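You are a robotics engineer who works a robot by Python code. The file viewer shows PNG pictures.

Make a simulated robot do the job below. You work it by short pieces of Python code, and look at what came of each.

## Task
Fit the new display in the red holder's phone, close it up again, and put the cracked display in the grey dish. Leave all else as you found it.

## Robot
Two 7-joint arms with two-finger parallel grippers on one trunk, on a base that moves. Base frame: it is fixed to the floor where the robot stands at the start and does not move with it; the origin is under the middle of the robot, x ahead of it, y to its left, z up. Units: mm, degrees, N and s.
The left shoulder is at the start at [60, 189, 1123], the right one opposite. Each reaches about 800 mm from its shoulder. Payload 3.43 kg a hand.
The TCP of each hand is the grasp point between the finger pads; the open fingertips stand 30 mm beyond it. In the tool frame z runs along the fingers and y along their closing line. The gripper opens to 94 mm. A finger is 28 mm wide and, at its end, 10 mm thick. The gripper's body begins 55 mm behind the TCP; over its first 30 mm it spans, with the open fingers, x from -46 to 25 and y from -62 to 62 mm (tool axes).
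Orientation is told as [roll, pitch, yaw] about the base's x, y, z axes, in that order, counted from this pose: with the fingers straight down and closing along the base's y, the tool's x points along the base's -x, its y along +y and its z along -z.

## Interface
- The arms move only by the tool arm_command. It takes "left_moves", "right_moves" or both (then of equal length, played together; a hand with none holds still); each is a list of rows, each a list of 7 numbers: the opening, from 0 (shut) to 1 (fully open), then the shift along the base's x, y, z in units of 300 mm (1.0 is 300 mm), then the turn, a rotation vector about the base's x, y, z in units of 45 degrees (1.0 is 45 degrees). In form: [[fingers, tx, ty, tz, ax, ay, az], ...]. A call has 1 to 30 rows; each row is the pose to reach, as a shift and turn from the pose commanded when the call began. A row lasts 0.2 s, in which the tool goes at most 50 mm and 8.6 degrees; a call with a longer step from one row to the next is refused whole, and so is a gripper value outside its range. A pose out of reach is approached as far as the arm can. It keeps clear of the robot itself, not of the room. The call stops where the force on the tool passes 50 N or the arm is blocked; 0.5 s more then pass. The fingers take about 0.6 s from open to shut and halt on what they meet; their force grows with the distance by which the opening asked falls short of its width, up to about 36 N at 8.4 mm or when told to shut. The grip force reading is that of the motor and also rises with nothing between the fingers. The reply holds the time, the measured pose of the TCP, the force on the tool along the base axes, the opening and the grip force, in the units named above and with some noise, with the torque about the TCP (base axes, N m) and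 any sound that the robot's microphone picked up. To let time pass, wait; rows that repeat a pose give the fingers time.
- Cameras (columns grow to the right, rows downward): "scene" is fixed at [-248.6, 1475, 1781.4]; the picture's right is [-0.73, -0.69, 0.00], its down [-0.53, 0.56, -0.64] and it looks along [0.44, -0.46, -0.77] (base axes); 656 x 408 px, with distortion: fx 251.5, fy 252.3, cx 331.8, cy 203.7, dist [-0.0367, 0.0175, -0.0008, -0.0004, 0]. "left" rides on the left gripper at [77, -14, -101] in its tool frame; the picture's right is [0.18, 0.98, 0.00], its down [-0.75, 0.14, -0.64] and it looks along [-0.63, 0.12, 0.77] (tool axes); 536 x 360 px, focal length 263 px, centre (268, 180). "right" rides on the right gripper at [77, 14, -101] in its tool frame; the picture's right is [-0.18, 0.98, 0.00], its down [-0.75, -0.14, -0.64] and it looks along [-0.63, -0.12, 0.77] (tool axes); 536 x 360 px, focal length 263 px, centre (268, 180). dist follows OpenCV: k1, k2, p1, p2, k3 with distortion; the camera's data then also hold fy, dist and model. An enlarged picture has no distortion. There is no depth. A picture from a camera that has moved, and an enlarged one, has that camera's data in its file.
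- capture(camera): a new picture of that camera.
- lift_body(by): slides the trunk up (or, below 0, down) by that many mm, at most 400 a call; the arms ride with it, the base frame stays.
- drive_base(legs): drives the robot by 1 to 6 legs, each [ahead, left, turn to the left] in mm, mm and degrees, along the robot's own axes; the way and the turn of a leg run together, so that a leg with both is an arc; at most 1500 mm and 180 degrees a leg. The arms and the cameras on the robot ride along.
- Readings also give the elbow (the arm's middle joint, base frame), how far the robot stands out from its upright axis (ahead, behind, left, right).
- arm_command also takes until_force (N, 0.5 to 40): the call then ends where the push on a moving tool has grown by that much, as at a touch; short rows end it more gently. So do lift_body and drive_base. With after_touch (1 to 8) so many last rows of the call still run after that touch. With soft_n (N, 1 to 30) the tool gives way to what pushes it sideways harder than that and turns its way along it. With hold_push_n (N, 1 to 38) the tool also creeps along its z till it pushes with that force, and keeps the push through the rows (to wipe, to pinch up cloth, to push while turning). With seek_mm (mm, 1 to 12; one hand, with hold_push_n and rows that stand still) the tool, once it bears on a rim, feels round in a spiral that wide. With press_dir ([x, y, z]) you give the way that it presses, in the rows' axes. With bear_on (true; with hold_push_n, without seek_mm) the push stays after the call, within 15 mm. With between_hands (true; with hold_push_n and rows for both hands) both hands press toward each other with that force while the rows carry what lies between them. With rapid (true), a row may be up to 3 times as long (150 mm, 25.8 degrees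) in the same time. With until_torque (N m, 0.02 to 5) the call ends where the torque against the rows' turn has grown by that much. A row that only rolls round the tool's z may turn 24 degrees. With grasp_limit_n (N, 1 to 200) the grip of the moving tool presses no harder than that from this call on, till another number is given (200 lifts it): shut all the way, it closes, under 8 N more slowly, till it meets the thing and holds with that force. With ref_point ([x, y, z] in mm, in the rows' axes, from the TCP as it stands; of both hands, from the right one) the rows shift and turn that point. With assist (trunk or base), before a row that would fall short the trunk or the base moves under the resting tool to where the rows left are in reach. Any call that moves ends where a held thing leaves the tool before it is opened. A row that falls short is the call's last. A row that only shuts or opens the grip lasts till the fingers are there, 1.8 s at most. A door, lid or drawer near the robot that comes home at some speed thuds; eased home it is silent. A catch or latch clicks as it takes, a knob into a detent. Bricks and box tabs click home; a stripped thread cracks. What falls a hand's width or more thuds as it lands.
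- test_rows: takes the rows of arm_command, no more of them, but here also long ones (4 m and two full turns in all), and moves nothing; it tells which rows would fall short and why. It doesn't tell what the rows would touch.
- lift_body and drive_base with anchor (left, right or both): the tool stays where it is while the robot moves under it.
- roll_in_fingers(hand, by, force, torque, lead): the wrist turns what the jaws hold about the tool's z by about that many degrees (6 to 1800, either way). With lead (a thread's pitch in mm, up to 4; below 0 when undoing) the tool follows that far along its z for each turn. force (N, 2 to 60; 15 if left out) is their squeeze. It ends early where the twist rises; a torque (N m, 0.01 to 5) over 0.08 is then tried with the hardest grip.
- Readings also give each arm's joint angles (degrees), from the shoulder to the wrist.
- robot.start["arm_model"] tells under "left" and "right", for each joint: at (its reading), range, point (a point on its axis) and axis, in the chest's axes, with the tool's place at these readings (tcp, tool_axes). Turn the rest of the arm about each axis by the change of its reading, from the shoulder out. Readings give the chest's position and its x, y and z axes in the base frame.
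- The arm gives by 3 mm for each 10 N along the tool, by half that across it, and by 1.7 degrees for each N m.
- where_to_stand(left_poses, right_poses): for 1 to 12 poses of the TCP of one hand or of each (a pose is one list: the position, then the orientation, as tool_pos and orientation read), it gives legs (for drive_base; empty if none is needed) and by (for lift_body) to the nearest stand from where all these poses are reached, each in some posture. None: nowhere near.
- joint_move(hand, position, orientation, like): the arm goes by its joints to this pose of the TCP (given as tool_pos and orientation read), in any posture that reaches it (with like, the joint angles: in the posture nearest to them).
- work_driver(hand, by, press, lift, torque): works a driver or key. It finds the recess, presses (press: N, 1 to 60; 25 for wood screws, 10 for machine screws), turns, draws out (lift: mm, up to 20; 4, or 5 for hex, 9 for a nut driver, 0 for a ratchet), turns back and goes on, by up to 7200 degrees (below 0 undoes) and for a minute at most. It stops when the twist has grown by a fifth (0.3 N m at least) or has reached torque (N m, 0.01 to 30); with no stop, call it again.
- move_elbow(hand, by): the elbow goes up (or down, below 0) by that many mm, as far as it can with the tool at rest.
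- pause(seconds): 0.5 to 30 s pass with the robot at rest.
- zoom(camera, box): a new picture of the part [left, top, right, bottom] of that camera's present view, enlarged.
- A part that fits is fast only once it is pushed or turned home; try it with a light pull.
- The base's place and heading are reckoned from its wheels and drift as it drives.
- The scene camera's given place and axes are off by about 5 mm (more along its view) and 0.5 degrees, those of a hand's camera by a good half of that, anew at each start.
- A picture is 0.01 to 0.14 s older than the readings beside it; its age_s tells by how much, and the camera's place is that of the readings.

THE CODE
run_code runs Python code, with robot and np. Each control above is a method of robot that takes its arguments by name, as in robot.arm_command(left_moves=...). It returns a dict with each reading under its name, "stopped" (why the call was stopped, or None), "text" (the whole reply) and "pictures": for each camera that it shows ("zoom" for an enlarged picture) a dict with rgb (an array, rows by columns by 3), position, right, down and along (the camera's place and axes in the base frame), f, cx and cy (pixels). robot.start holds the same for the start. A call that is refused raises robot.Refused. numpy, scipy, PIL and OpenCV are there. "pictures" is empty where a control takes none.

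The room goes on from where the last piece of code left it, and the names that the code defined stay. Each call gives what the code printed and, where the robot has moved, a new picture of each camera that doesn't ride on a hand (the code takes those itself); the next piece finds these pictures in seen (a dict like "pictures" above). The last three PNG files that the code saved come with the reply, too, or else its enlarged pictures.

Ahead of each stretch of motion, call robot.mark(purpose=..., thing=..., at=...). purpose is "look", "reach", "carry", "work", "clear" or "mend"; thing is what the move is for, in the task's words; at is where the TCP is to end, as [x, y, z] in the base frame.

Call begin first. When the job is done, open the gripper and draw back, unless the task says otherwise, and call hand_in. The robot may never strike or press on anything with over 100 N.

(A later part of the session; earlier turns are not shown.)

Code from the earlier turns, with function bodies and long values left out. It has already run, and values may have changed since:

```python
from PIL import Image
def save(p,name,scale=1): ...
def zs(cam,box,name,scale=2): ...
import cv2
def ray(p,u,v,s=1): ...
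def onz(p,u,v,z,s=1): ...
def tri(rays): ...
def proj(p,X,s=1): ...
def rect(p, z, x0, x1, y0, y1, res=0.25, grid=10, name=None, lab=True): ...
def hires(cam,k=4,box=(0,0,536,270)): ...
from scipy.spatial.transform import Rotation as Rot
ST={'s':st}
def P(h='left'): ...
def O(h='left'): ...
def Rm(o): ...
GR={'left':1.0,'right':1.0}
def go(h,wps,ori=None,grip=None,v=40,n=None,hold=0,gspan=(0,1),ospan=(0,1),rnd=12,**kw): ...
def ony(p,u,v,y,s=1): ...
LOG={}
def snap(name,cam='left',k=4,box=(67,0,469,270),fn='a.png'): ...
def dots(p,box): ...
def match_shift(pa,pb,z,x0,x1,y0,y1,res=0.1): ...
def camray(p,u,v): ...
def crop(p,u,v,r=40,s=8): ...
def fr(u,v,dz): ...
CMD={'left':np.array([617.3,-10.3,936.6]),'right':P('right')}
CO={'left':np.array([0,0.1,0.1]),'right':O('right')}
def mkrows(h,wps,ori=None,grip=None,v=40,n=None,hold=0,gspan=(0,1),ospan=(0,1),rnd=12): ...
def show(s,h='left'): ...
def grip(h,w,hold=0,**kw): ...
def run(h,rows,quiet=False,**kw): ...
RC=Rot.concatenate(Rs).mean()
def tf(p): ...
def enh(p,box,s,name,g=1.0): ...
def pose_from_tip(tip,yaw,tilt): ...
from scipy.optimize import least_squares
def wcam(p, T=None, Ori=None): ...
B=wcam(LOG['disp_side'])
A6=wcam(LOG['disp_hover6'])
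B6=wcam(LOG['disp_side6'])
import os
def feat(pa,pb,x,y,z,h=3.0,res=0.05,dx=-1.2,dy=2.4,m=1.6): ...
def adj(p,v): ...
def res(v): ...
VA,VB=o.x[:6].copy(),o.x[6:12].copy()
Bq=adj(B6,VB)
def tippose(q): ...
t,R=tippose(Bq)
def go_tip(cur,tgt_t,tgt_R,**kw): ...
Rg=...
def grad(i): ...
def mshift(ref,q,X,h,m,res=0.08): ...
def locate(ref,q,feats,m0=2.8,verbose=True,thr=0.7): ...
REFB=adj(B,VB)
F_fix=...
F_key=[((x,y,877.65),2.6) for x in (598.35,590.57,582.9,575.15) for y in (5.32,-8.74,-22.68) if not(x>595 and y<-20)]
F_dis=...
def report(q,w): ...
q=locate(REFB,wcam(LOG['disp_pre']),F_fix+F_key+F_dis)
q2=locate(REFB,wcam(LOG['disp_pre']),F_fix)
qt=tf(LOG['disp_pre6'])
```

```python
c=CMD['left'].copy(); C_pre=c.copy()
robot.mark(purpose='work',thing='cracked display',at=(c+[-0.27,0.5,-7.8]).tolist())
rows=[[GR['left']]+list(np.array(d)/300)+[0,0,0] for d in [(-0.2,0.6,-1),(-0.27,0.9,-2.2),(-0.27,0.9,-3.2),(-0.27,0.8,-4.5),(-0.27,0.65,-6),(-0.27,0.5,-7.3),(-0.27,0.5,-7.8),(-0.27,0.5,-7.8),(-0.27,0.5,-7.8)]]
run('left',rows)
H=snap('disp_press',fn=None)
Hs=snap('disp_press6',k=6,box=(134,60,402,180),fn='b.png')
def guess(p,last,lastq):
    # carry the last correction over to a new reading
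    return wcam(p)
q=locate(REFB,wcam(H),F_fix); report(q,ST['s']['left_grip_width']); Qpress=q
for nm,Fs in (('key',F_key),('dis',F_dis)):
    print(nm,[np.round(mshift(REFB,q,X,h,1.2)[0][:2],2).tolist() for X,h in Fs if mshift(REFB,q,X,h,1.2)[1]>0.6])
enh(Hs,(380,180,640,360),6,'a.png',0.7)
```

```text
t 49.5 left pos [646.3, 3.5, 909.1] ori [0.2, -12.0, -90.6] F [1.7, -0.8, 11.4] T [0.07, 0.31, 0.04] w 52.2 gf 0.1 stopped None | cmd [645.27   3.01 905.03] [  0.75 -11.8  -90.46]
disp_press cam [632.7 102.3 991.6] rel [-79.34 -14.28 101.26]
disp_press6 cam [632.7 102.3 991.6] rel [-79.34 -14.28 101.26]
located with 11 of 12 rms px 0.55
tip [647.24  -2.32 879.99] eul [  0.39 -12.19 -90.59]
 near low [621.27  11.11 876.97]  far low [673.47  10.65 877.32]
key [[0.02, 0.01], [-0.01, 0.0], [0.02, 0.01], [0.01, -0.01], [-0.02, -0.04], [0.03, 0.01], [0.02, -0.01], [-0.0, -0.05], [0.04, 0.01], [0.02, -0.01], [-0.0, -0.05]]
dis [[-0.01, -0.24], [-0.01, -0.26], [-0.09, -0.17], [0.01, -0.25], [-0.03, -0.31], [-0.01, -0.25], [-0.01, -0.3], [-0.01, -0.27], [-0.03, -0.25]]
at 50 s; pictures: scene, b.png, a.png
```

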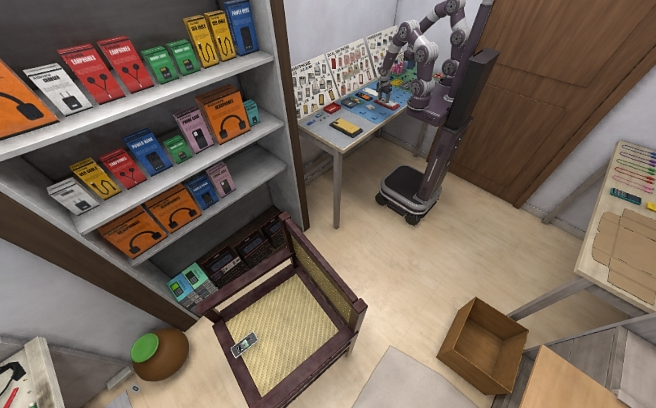

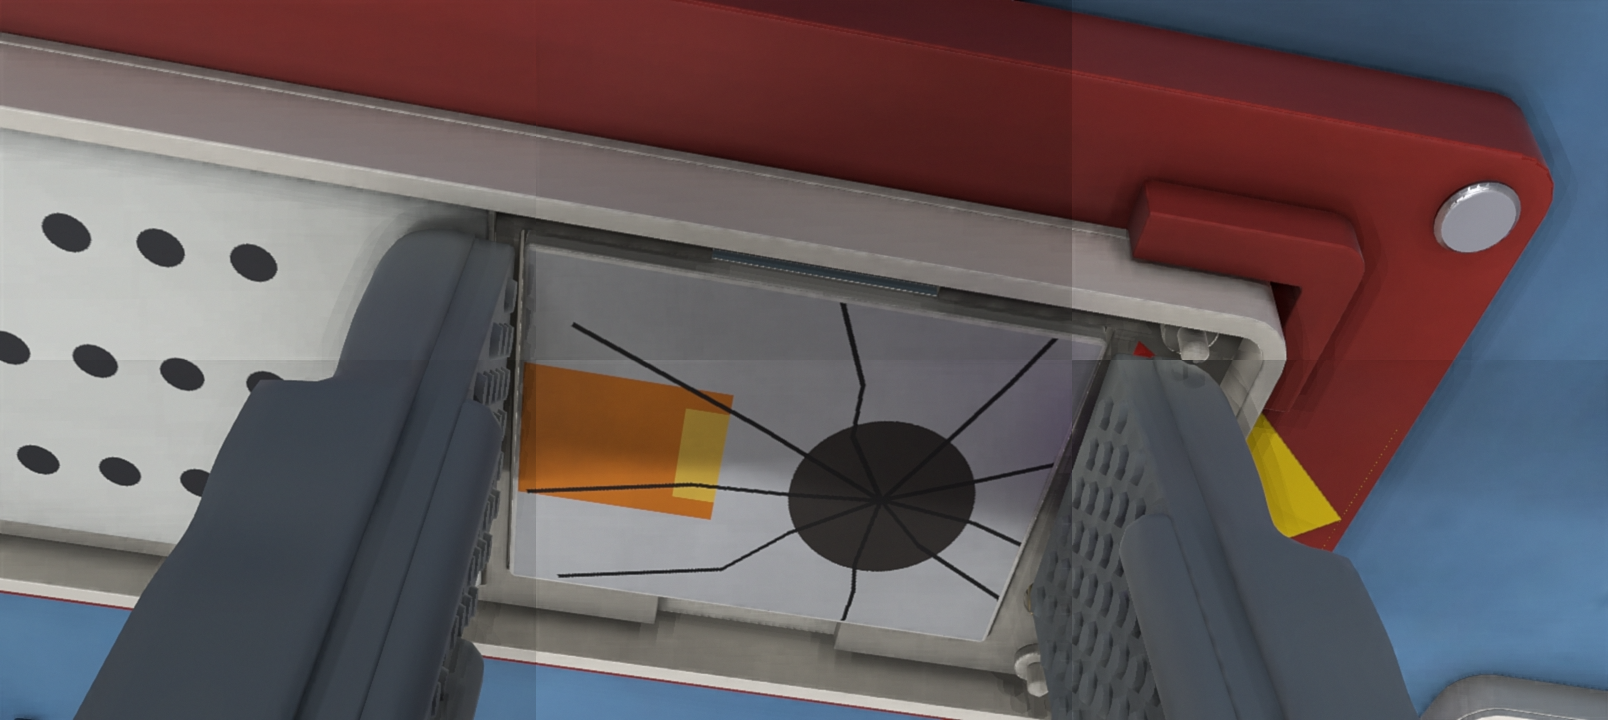

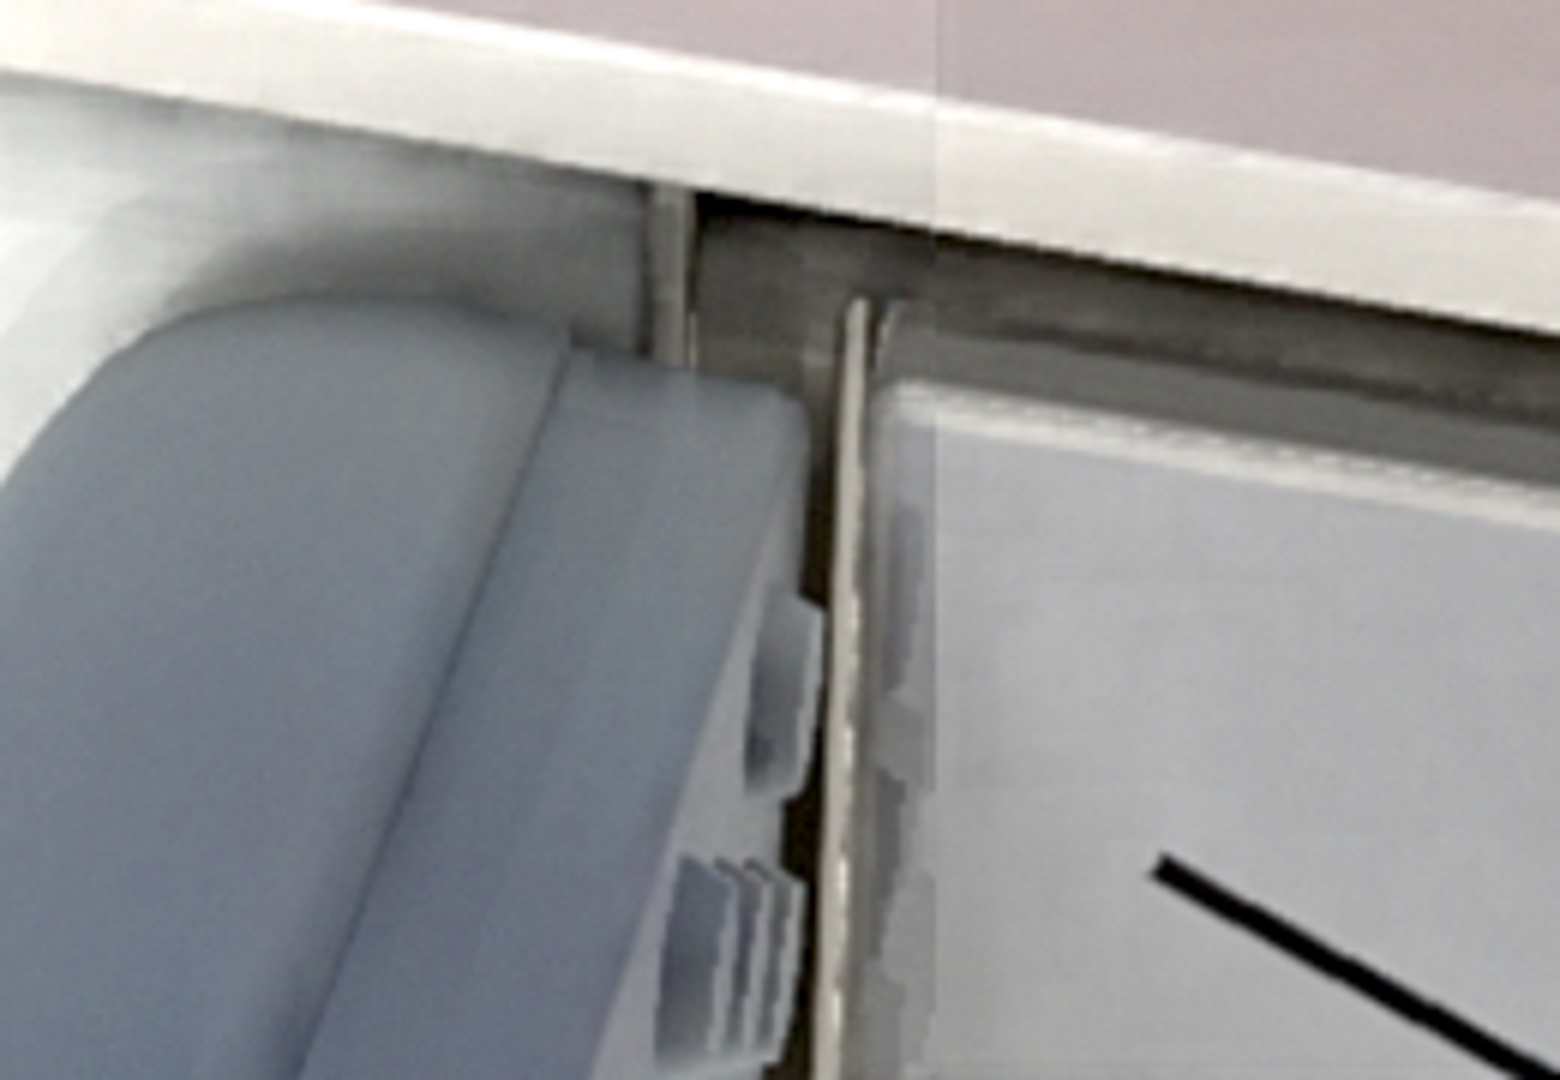

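```python
g=GR['left']
d=np.array([0.3,-0.2,-0.6])/300; r=[0,0.4/45,0]
run('left',[[g]+list(d*0.5)+list(np.array(r)*0.5),[g]+list(d)+r,[0]+list(d)+r,[0]+list(d)+r,[0]+list(d)+r],grasp_limit_n=13)
def look(nm,ref=None):
    H=snap(nm,fn=None)
    q=locate(REFB,wcam(H),F_fix); report(q,ST['s']['left_grip_width'])
    for n,Fs in (('key',F_key),('dis',F_dis)):
        o=[mshift(REFB,q,X,h,3.0) for X,h in Fs]
        print(n,[(X[:2],np.round(d[:2],2).tolist()) for (X,h),(d,sc) in zip(Fs,o) if sc>0.6][::1 if n=='dis' else 4])
    Hs=snap(nm+'6',k=6,box=(134,60,402,180),fn='b.png')
    enh(Hs,(380,180,640,360),3,'x.png',0.7); enh(Hs,(1000,290,1260,470),3,'y.png',0.7)
    im=Image.new('RGB',(1560,540)); im.paste(Image.open('x.png'),(0,0)); im.paste(Image.open('y.png'),(780,0)); os.remove('x.png'); os.remove('y.png'); im.save('a.png')
    return q
Qc=look('disp_close')
```

```text
t 50.7 left pos [646.3, 3.5, 908.8] ori [-0.4, -12.0, -90.6] F [-0.3, 0.9, 14.8] T [0.19, 0.37, -0.03] w 51.0 gf 11.1 stopped None | cmd [645.57   2.81 904.43] [  0.34 -11.8  -90.37]
disp_close cam [634.8 101.9 992.3] rel [-78.77 -13.24 102.02]
located with 11 of 12 rms px 0.59
tip [646.85  -2.24 879.63] eul [ -0.13 -12.06 -90.43]
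 near low [621.46  11.16 876.87]  far low [672.45  10.75 876.75]
key [((598.35, 5.32), [-0.03, -0.17]), ((582.9, 5.32), [-0.14, -0.34]), ((575.15, -8.74), [-0.25, -0.55])]
dis [((640.6, -1.8), [-0.39, 0.25]), ((639.6, -15.2), [-0.41, 0.17]), ((626.5, 4.2), [-0.49, 0.31]), ((643.1, -24), [-0.43, 0.11]), ((657, -20.7), [-0.36, 0.12]), ((662, -2.3), [-0.39, 0.25]), ((666, -12.2), [-0.35, 0.18]), ((652.6, 2.2), [-0.39, 0.27]), ((649, -7.2), [-0.4, 0.23])]
disp_close6 cam [634.8 101.9 992.3] rel [-78.77 -13.24 102.02]
at 51 s; pictures: scene, b.png, a.png
```

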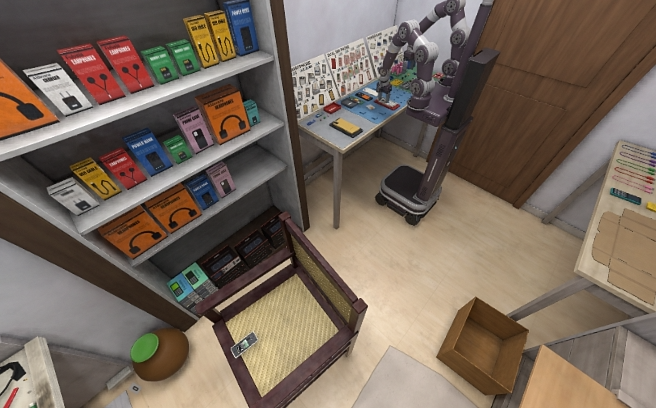

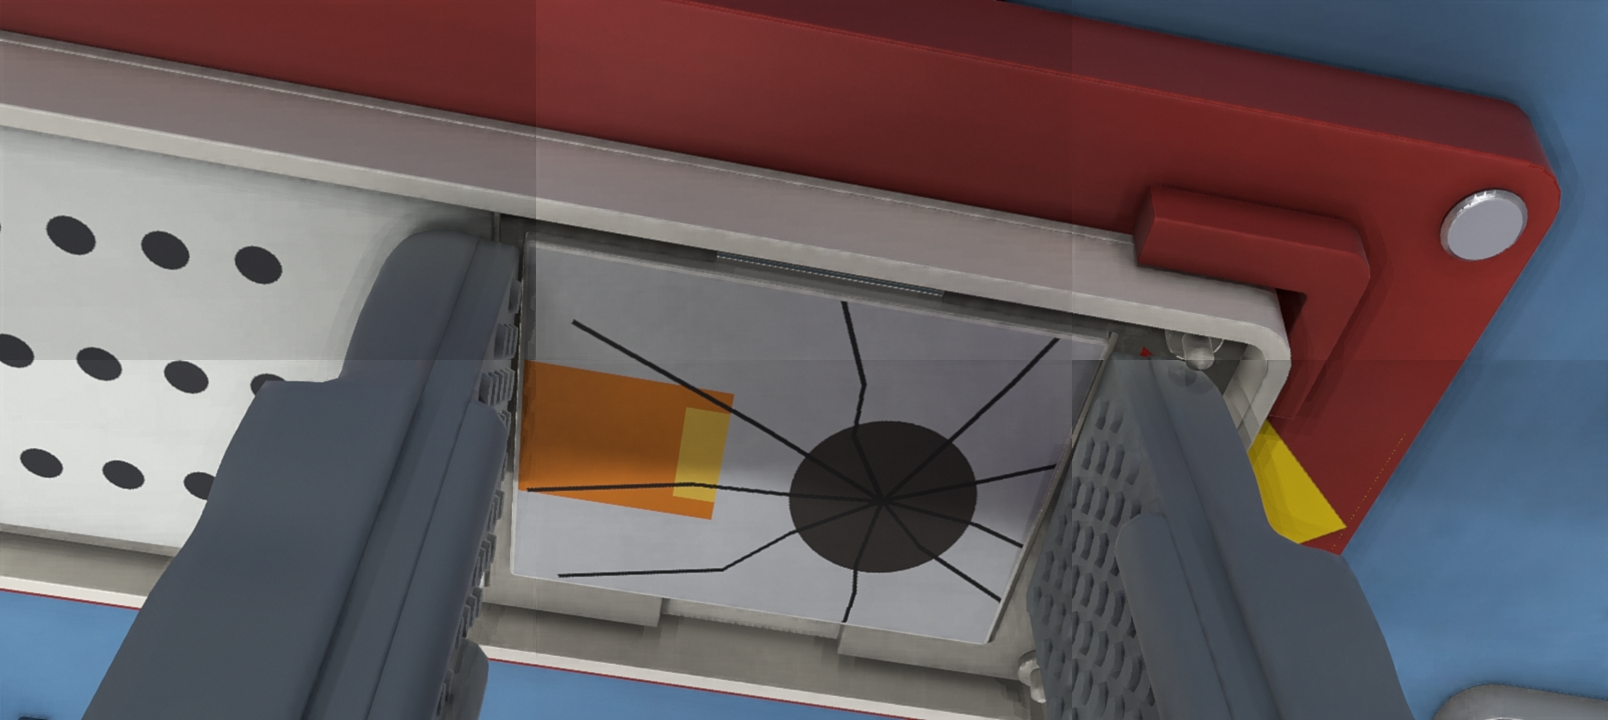

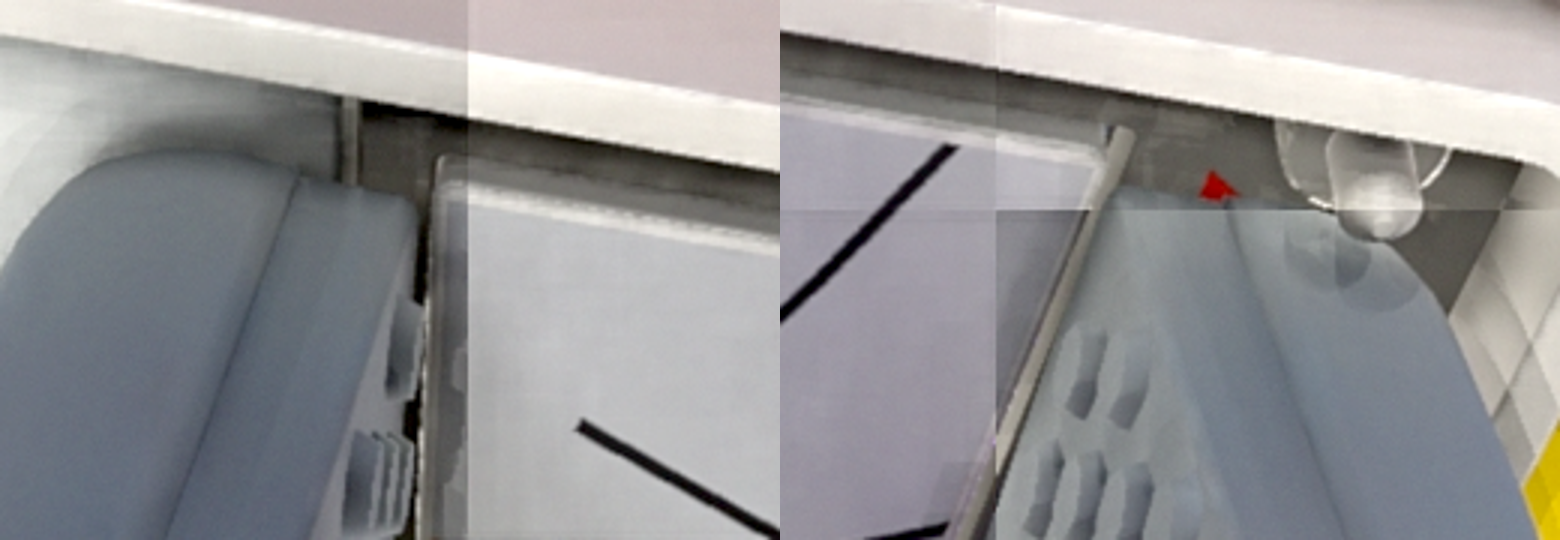

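```python
c=CMD['left'].copy()
robot.mark(purpose='work',thing='cracked display',at=(c+[0,0.3,9]).tolist())
rows=[[0]+list(np.array(d)/300)+[0,0,0] for d in [(0,0,0),(0,0.1,1),(0,0.2,2.2),(0,0.3,3.4),(0,0.4,4.6),(0,0.4,5.8),(0,0.4,7),(0,0.4,8.2),(0,0.4,9),(0,0.4,9)]]
run('left',rows,grasp_limit_n=7)
H=snap('disp_lift',fn='a.png')
q=locate(REFB,wcam(H),F_fix); report(q,ST['s']['left_grip_width'])
Z=zs('scene',[378,95,400,109],'b.png',2.5)
```

```text
t 53.2 left pos [646.7, 2.9, 912.8] ori [0.3, -11.9, -90.7] F [-0.2, 1.1, -0.4] T [0.01, -0.02, 0.02] w 51.3 gf 7.5 stopped None | cmd [645.57   3.21 913.43] [  0.34 -11.8  -90.37]
disp_lift cam [632.5  99.8 996.8] rel [-77.32 -14.85 102.22]
located with 9 of 12 rms px 0.44
tip [647.29  -2.82 883.58] eul [  0.34 -11.97 -90.63]
 near low [621.79  10.64 880.63]  far low [673.09  10.14 880.93]
at 53 s; pictures: scene, a.png, b.png
```

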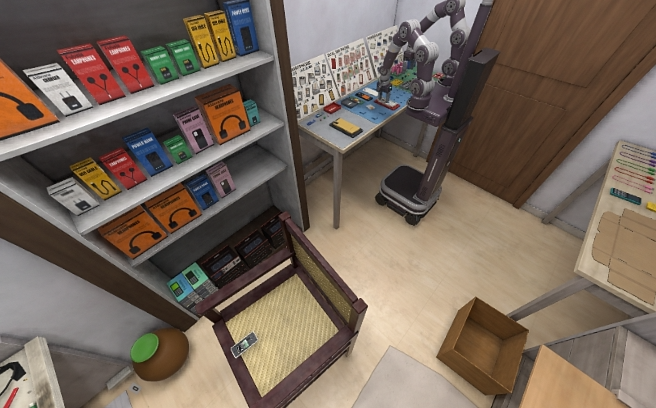

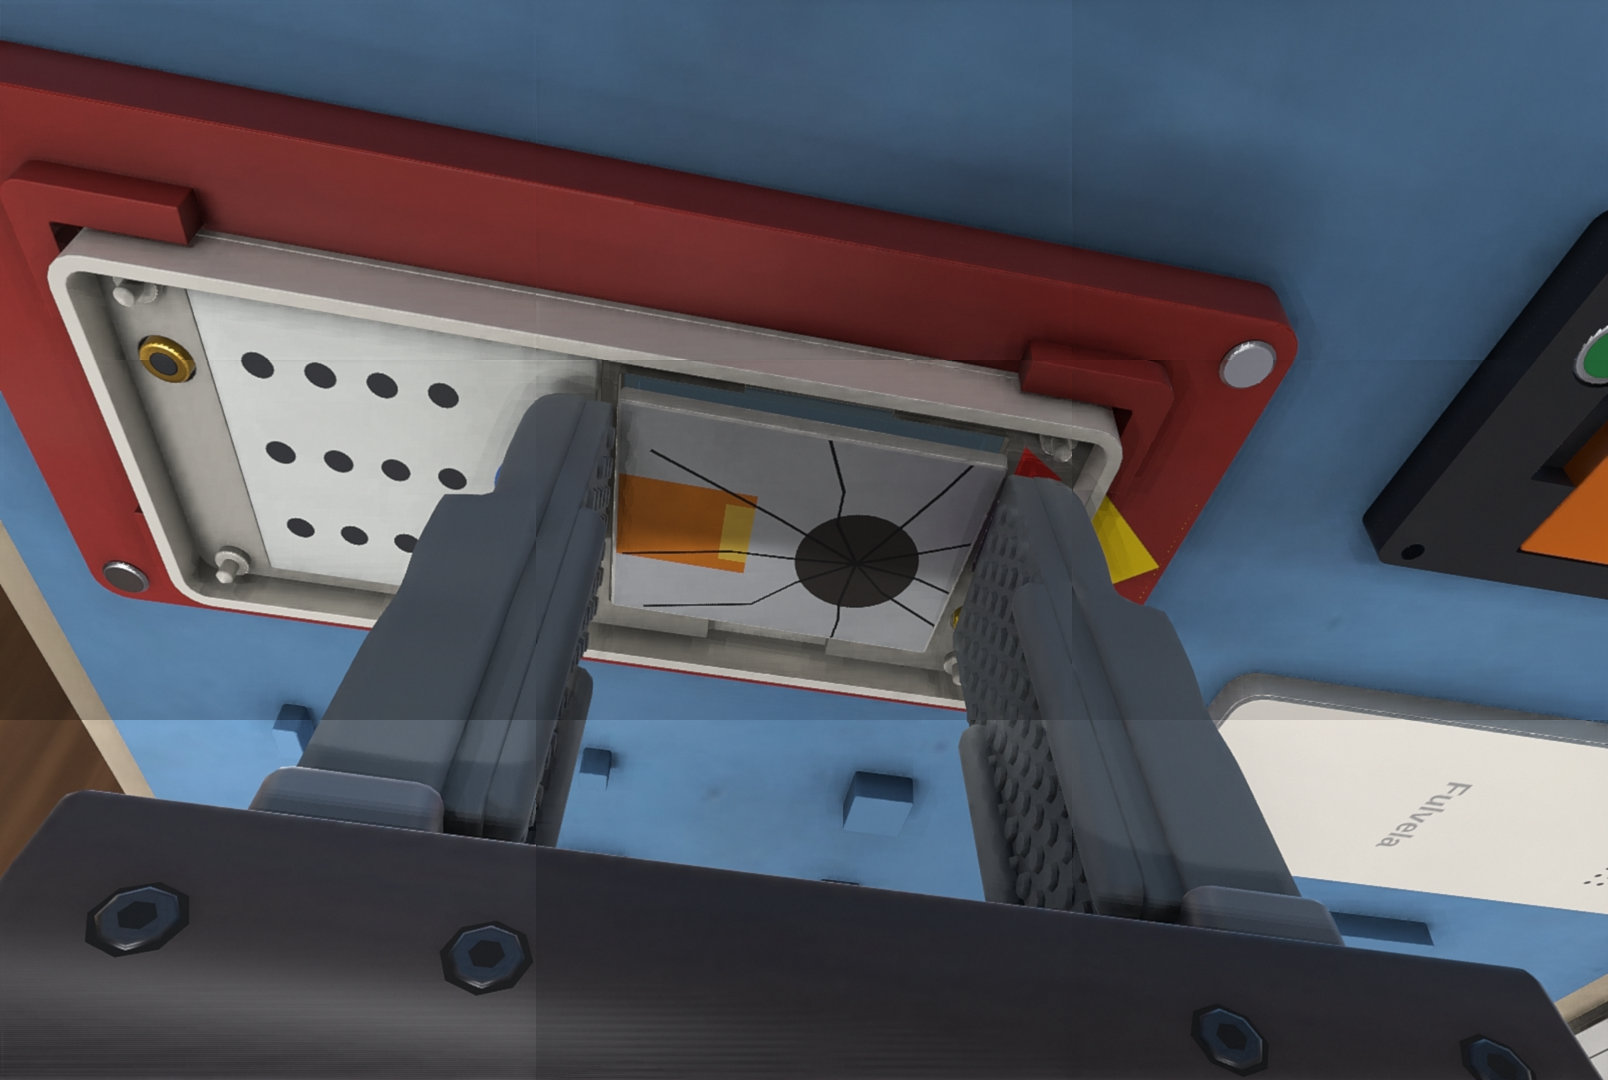

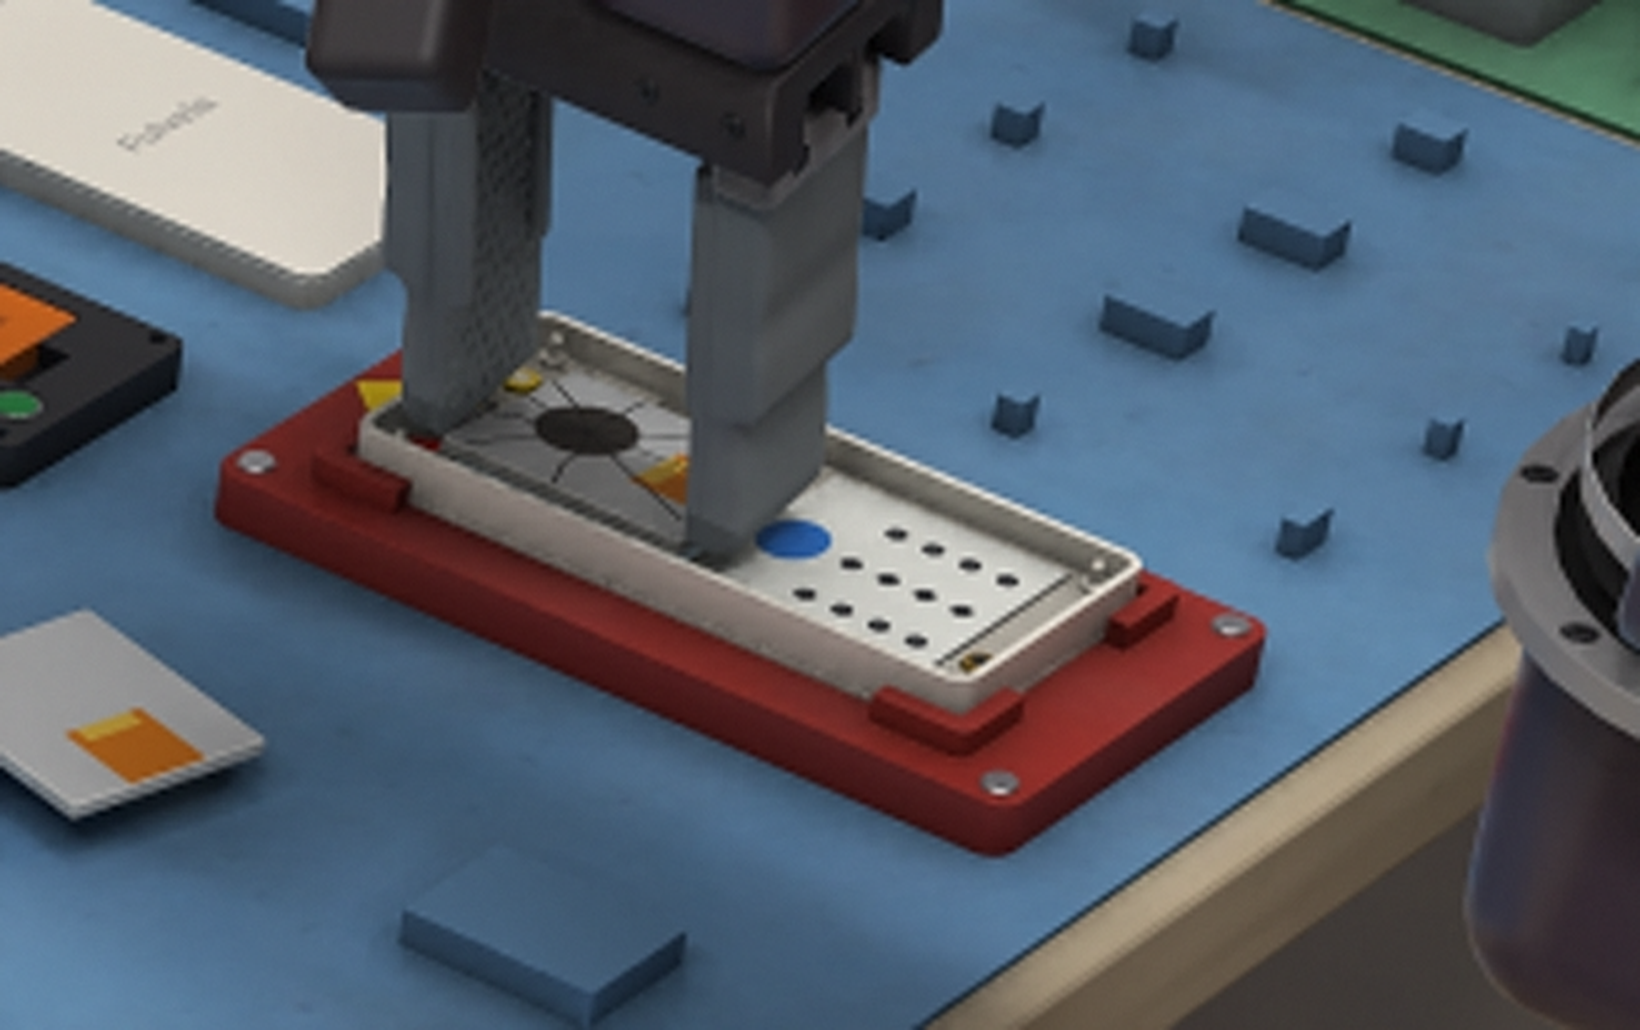

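```python
def moved_cam(q,R,piv,d):
    # camera as seen from an object that was turned by R about piv and shifted by d
    Ri=R.inv(); r=dict(q); r.update(position=Ri.apply(q['position']-np.array(piv)-np.array(d))+piv,right=Ri.apply(q['right']),down=Ri.apply(q['down']),along=Ri.apply(q['along'])); return r
def objpose(q,qo):
    Rw=Rot.from_matrix(np.stack([q['right'],q['down'],q['along']],1)); Ro=Rot.from_matrix(np.stack([qo['right'],qo['down'],qo['along']],1))
    R=Rw*Ro.inv(); return (lambda X:R.apply(np.array(X,float)-qo['position'])+q['position']),R
F_dis2=F_dis+[((x,y,877.83),2.0) for x,y in [(626.6,-27.6),(657,-27.5),(670.5,-21),(670.5,-4.5),(667.5,9),(650,9),(624,-1),(624,-16.5),(664,-17),(650,-16.5)]]
def locate2(ref,q,feats,m0=2.8,thr=0.6):
    for m in (m0,1.2,0.6,0.5):
        ob=[]
        for X,h in feats:
            d,sc=mshift(ref,q,X,h,m)
            if sc>thr: ob.append((np.array(X,float),proj(q,np.array(X)+d)))
        def r(v):
            a=adj(q,v); return np.r_[np.concatenate([(proj(a,X)-u)/0.3 for X,u in ob]),v[:3]/30,v[3:]/10]
        o=least_squares(r,np.zeros(6),loss='soft_l1'); q=adj(q,o.x)
    print('located with',len(ob),'of',len(feats),'rms px',np.round(np.sqrt(np.mean(o.fun[:-6]**2))*0.3,2))
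    return q
Ql=q
qo=locate2(REFB,moved_cam(q,Rot.from_euler('x',5,degrees=True),np.array([647,-29.7,876]),[0,0,0]),F_dis2)
fn,R=objpose(q,qo); print(R.as_euler('xyz',degrees=True))
DC=[(621.6,11.7,877.75),(673.1,11.6,877.75),(621.4,-29.6,877.75),(672.9,-29.8,877.75)]
for X in DC: print(X,fn(X))
Hs=snap('disp_lift6',k=6,box=(134,60,402,180),fn='b.png')
```

```text
located with 18 of 19 rms px 0.54
[ 4.81 -0.77 -0.18]
(621.6, 11.7, 877.75) [621.74  11.17 880.85]
(673.1, 11.6, 877.75) [673.23  10.91 881.53]
(621.4, -29.6, 877.75) [621.45 -29.98 877.38]
(672.9, -29.8, 877.75) [672.95 -30.35 878.06]
disp_lift6 cam [632.5  99.8 996.8] rel [-77.32 -14.85 102.22]
at 53 s; pictures: b.png
```

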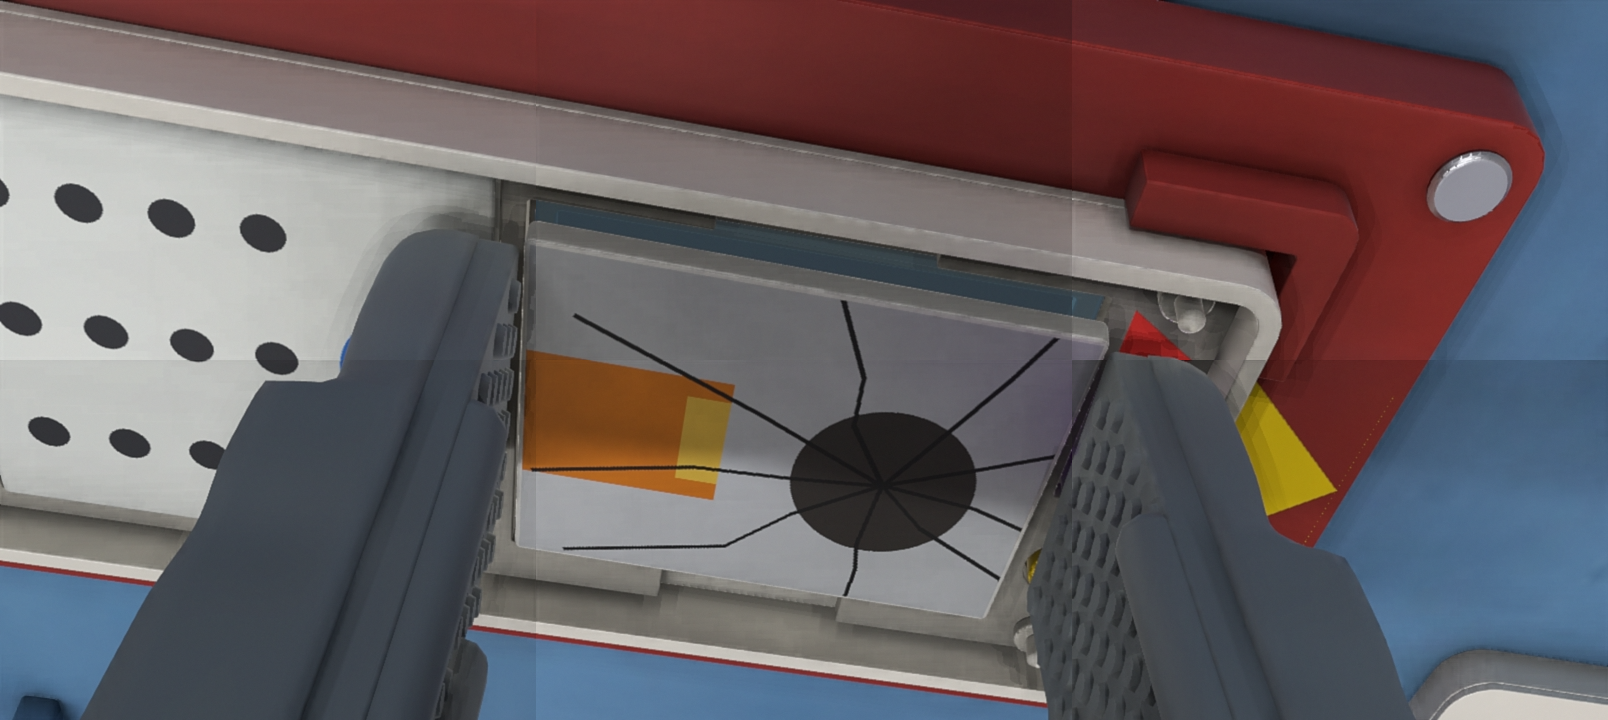

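```python
c=CMD['left'].copy()
robot.mark(purpose='work',thing='cracked display',at=(c+[0,9,5.3]).tolist())
go('left',[c+[0,0.5,6.3],c+[0,9,6.3]],n=11,rnd=2.5,hold=1)
H=snap('disp_rim',fn='a.png')
q=locate(REFB,wcam(H),F_fix); report(q,ST['s']['left_grip_width']); Qr=q
qo=locate2(REFB,moved_cam(q,Rot.from_euler('x',13.5,degrees=True),np.array([647,11.7,877.75]),[0,8.5,9.7]),F_dis2)
fn,R=objpose(q,qo); print(R.as_euler('xyz',degrees=True))
for X in DC: print(X,fn(X))
Z=zs('scene',[378,95,400,109],'b.png',2.5)
```

```text
t 55.6 left pos [646.8, 12.0, 917.9] ori [0.3, -11.9, -90.7] F [0.2, -0.5, 0.2] T [0.0, -0.01, -0.01] w 51.3 gf 8.1 stopped None | cmd [645.57  12.21 919.73] [  0.34 -11.8  -90.37]
disp_rim cam [ 633.4  109.8 1002.9] rel [-78.   -14.05 103.38]
located with 12 of 12 rms px 0.56
tip [647.12   5.88 890.33] eul [  0.57 -12.19 -90.58]
 near low [621.6   19.29 887.23]  far low [672.9   18.87 887.72]
located with 15 of 19 rms px 0.17
[14.31 -1.08 -0.05]
(621.6, 11.7, 877.75) [621.5   19.65 887.66]
(673.1, 11.6, 877.75) [672.99  19.51 888.6 ]
(621.4, -29.6, 877.75) [621.46 -20.37 877.44]
(672.9, -29.8, 877.75) [672.95 -20.61 878.36]
at 56 s; pictures: scene, a.png, b.png
```

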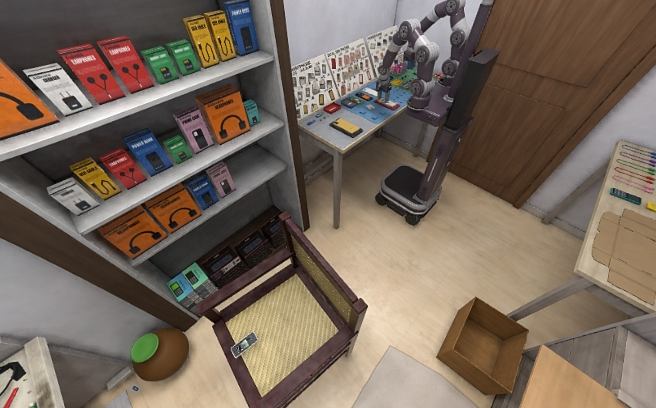

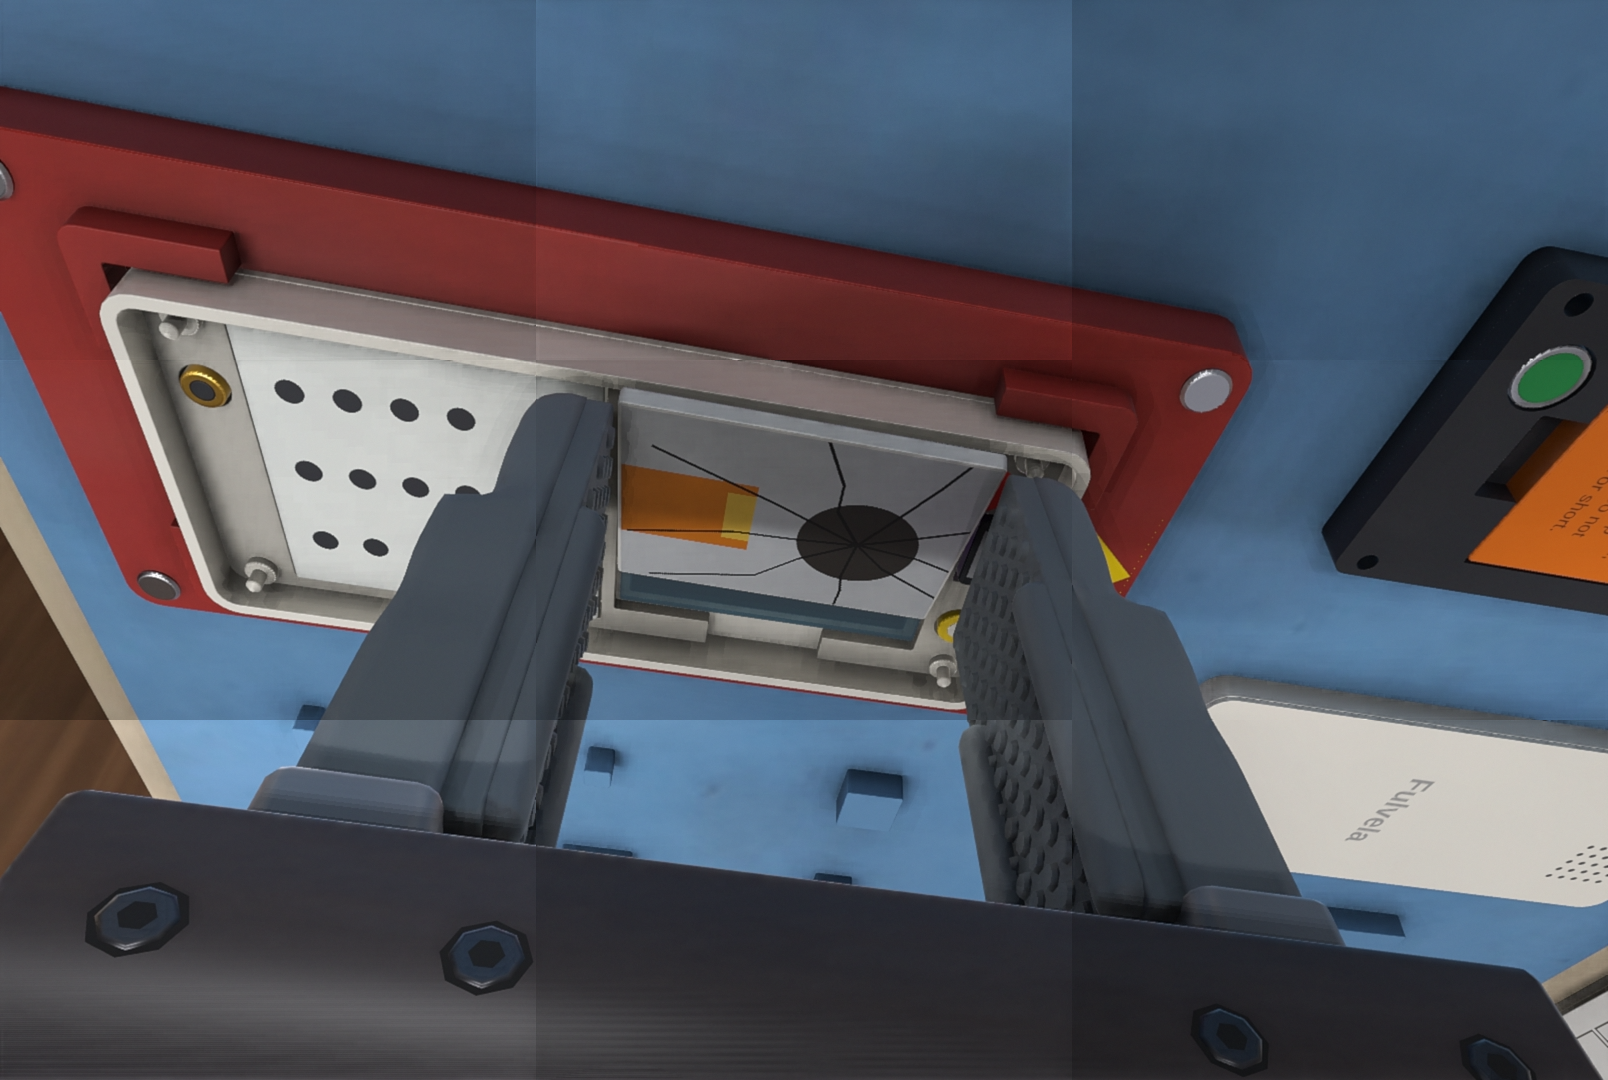

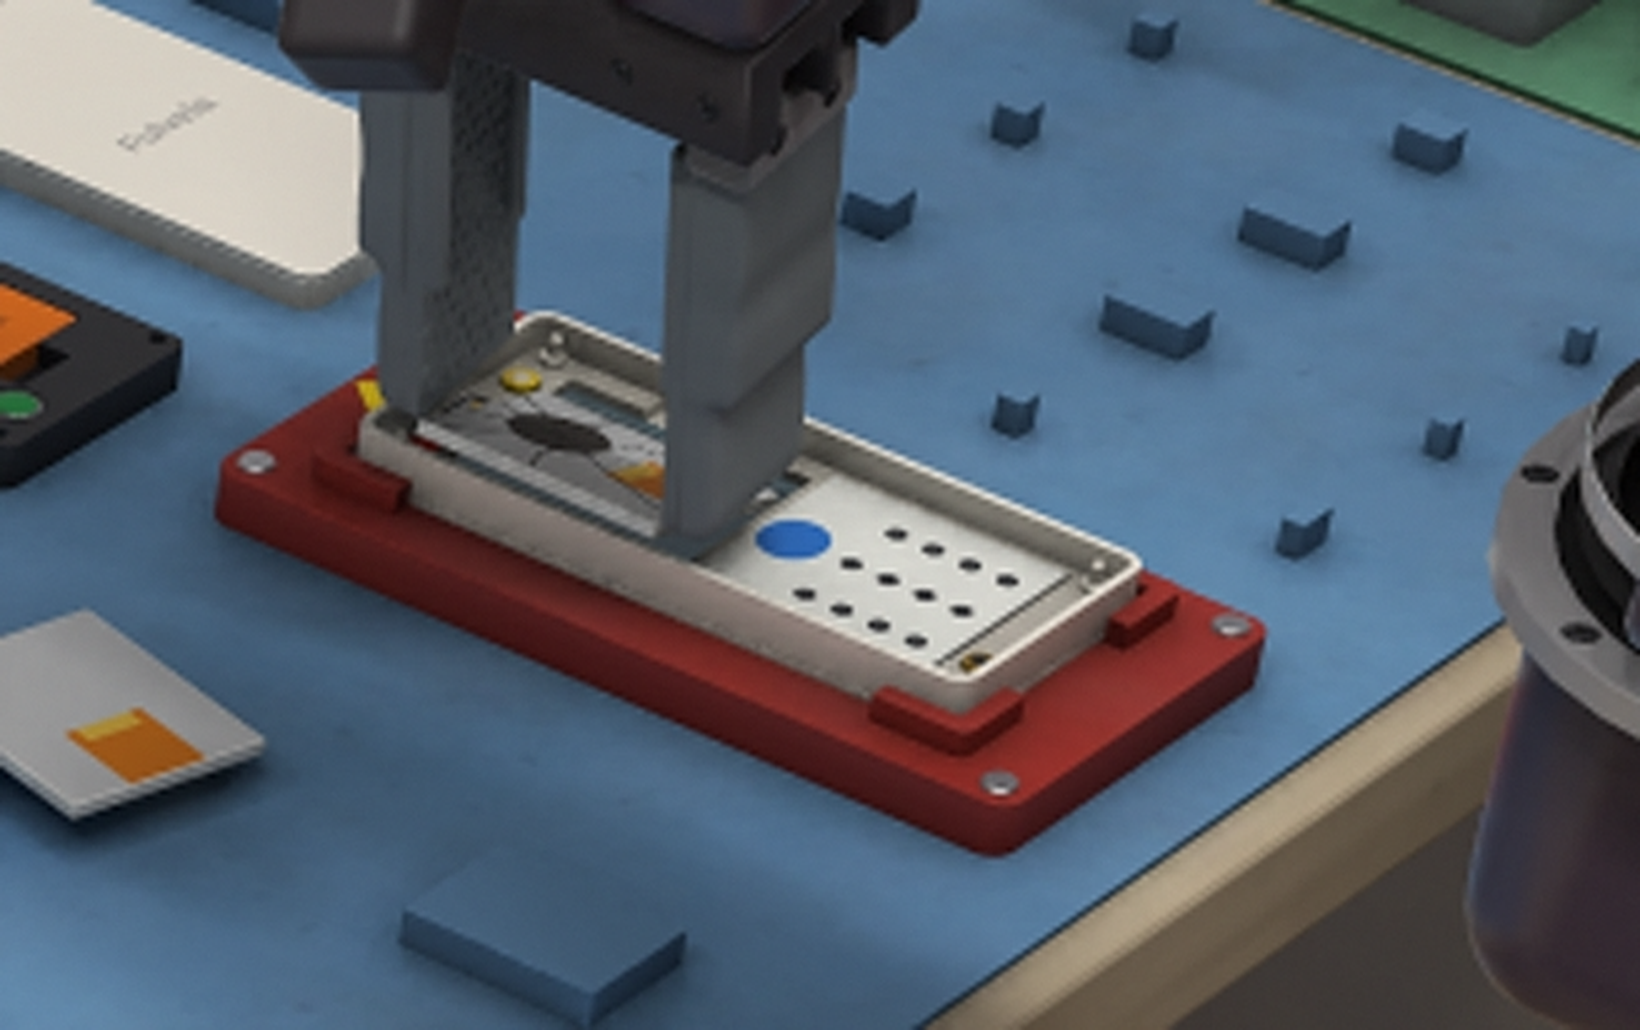

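```python
c=CMD['left'].copy()
go('left',[c+[0,0.4,-1.8]],n=3)
grip('left',54.5)
H=snap('disp_lean',fn='a.png')
q=locate(REFB,wcam(H),F_fix); cur=report(q,ST['s']['left_grip_width']); Ql=q
qo=locate2(REFB,moved_cam(q,Rot.from_euler('x',11.7,degrees=True),np.array([647,11.7,877.75]),[0,8.4,8.1]),F_dis2)
fn,R=objpose(q,qo); print(R.as_euler('xyz',degrees=True))
for X in DC: print(X,fn(X))
```

```text
t 56.8 left pos [645.1, 12.1, 916.8] ori [0.3, -11.8, -90.5] F [-0.8, 0.1, -0.2] T [0.01, -0.01, -0.01] w 51.3 gf 7.8 stopped None | cmd [645.57  12.61 917.93] [  0.34 -11.8  -90.37]
t 57.4 left pos [644.6, 11.9, 917.1] ori [0.2, -11.8, -90.5] F [0.5, 0.2, 0.0] T [0.0, 0.02, -0.02] w 54.3 gf 0.0 stopped None | cmd [645.57  12.61 917.93] [  0.34 -11.8  -90.37]
disp_lean cam [ 632.5  109.2 1001. ] rel [-77.98 -12.59 102.05]
located with 12 of 12 rms px 0.65
tip [646.42   6.34 888.8 ] eul [  0.57 -12.19 -90.54]
 near low [619.39  19.74 885.68]  far low [673.69  19.34 886.21]
located with 16 of 19 rms px 0.23
[10.94 -0.27  0.17]
(621.6, 11.7, 877.75) [621.31  20.18 885.3 ]
(673.1, 11.6, 877.75) [672.81  20.23 885.52]
(621.4, -29.6, 877.75) [621.27 -20.37 877.46]
(672.9, -29.8, 877.75) [672.77 -20.42 877.66]
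at 57 s; pictures: scene, a.png
```

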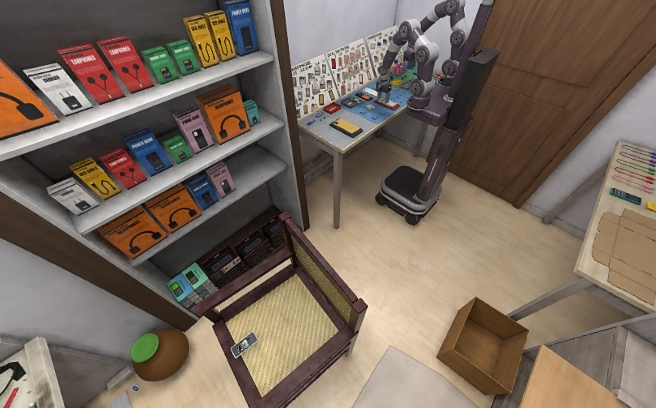

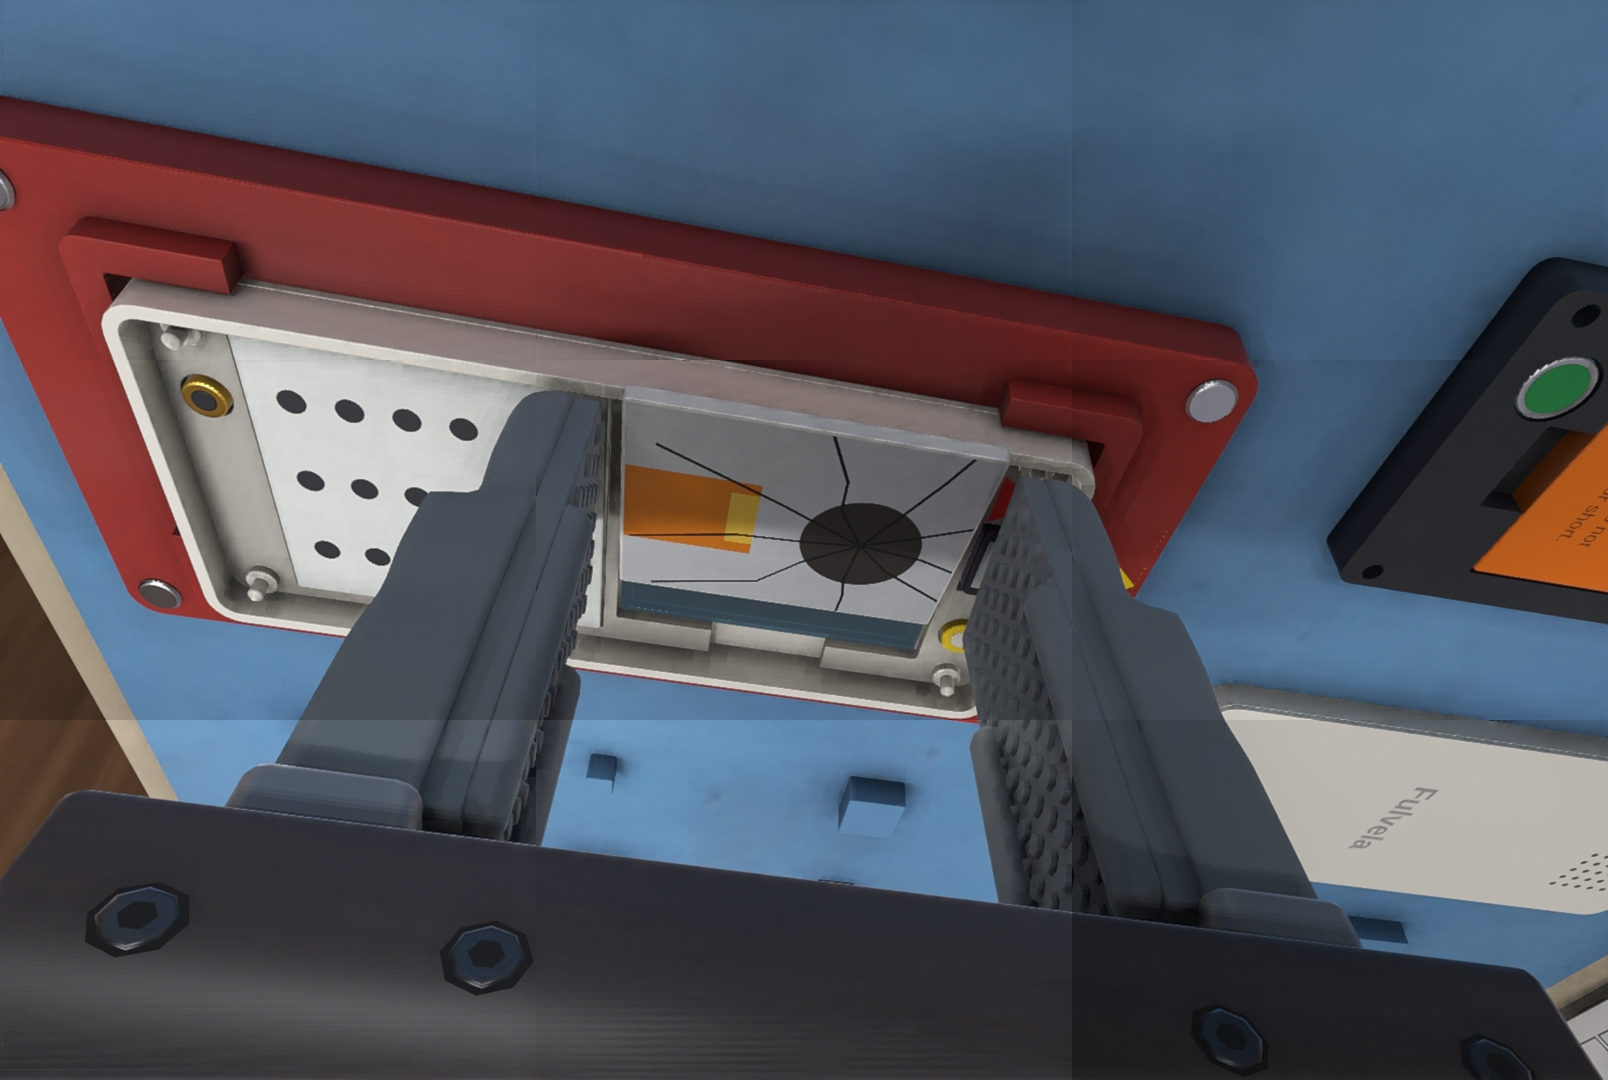

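```python
Ru=Rot.from_euler('z',-90.05,degrees=True)
t,R=cur; dR=Ru*R.inv(); T0=t+R.apply([0,0,30.])
w1=CMD['left']+np.array([646.75,-3,916])-T0; w2=CMD['left']+np.array([646.75,-3,909.8])-T0
ori=(dR*Rm(CO['left'])).as_euler('xyz',degrees=True); print(w1,w2,ori)
robot.mark(purpose='reach',thing='cracked display',at=w2.tolist())
s=go('left',[w1,w2],ori=ori,n=8,rnd=2,ospan=(0,0.62),until_force=2.5)
H=snap('disp_re',fn='a.png')
q=locate(REFB,wcam(H),F_fix); cur=report(q,ST['s']['left_grip_width'])
```

```text
[646.14  -3.06 915.81] [646.14  -3.06 909.61] [ -0.19   0.39 -89.89]
t 59.4 left pos [646.9, -3.0, 909.2] ori [-0.3, 0.1, -89.9] F [-0.2, 0.3, 0.1] T [-0.03, 0.02, 0.02] w 54.3 gf 0.0 stopped None | cmd [646.14  -3.06 909.61] [ -0.19   0.39 -89.89]
disp_re cam [ 633.5   75.2 1010.8] rel [-78.4  -13.79 101.39]
located with 10 of 12 rms px 1.18
tip [647.28  -2.5  879.94] eul [ -0.47   0.09 -90.16]
 near low [620.17  11.08 880.19]  far low [674.47  10.93 879.74]
at 59 s; pictures: scene, a.png
```

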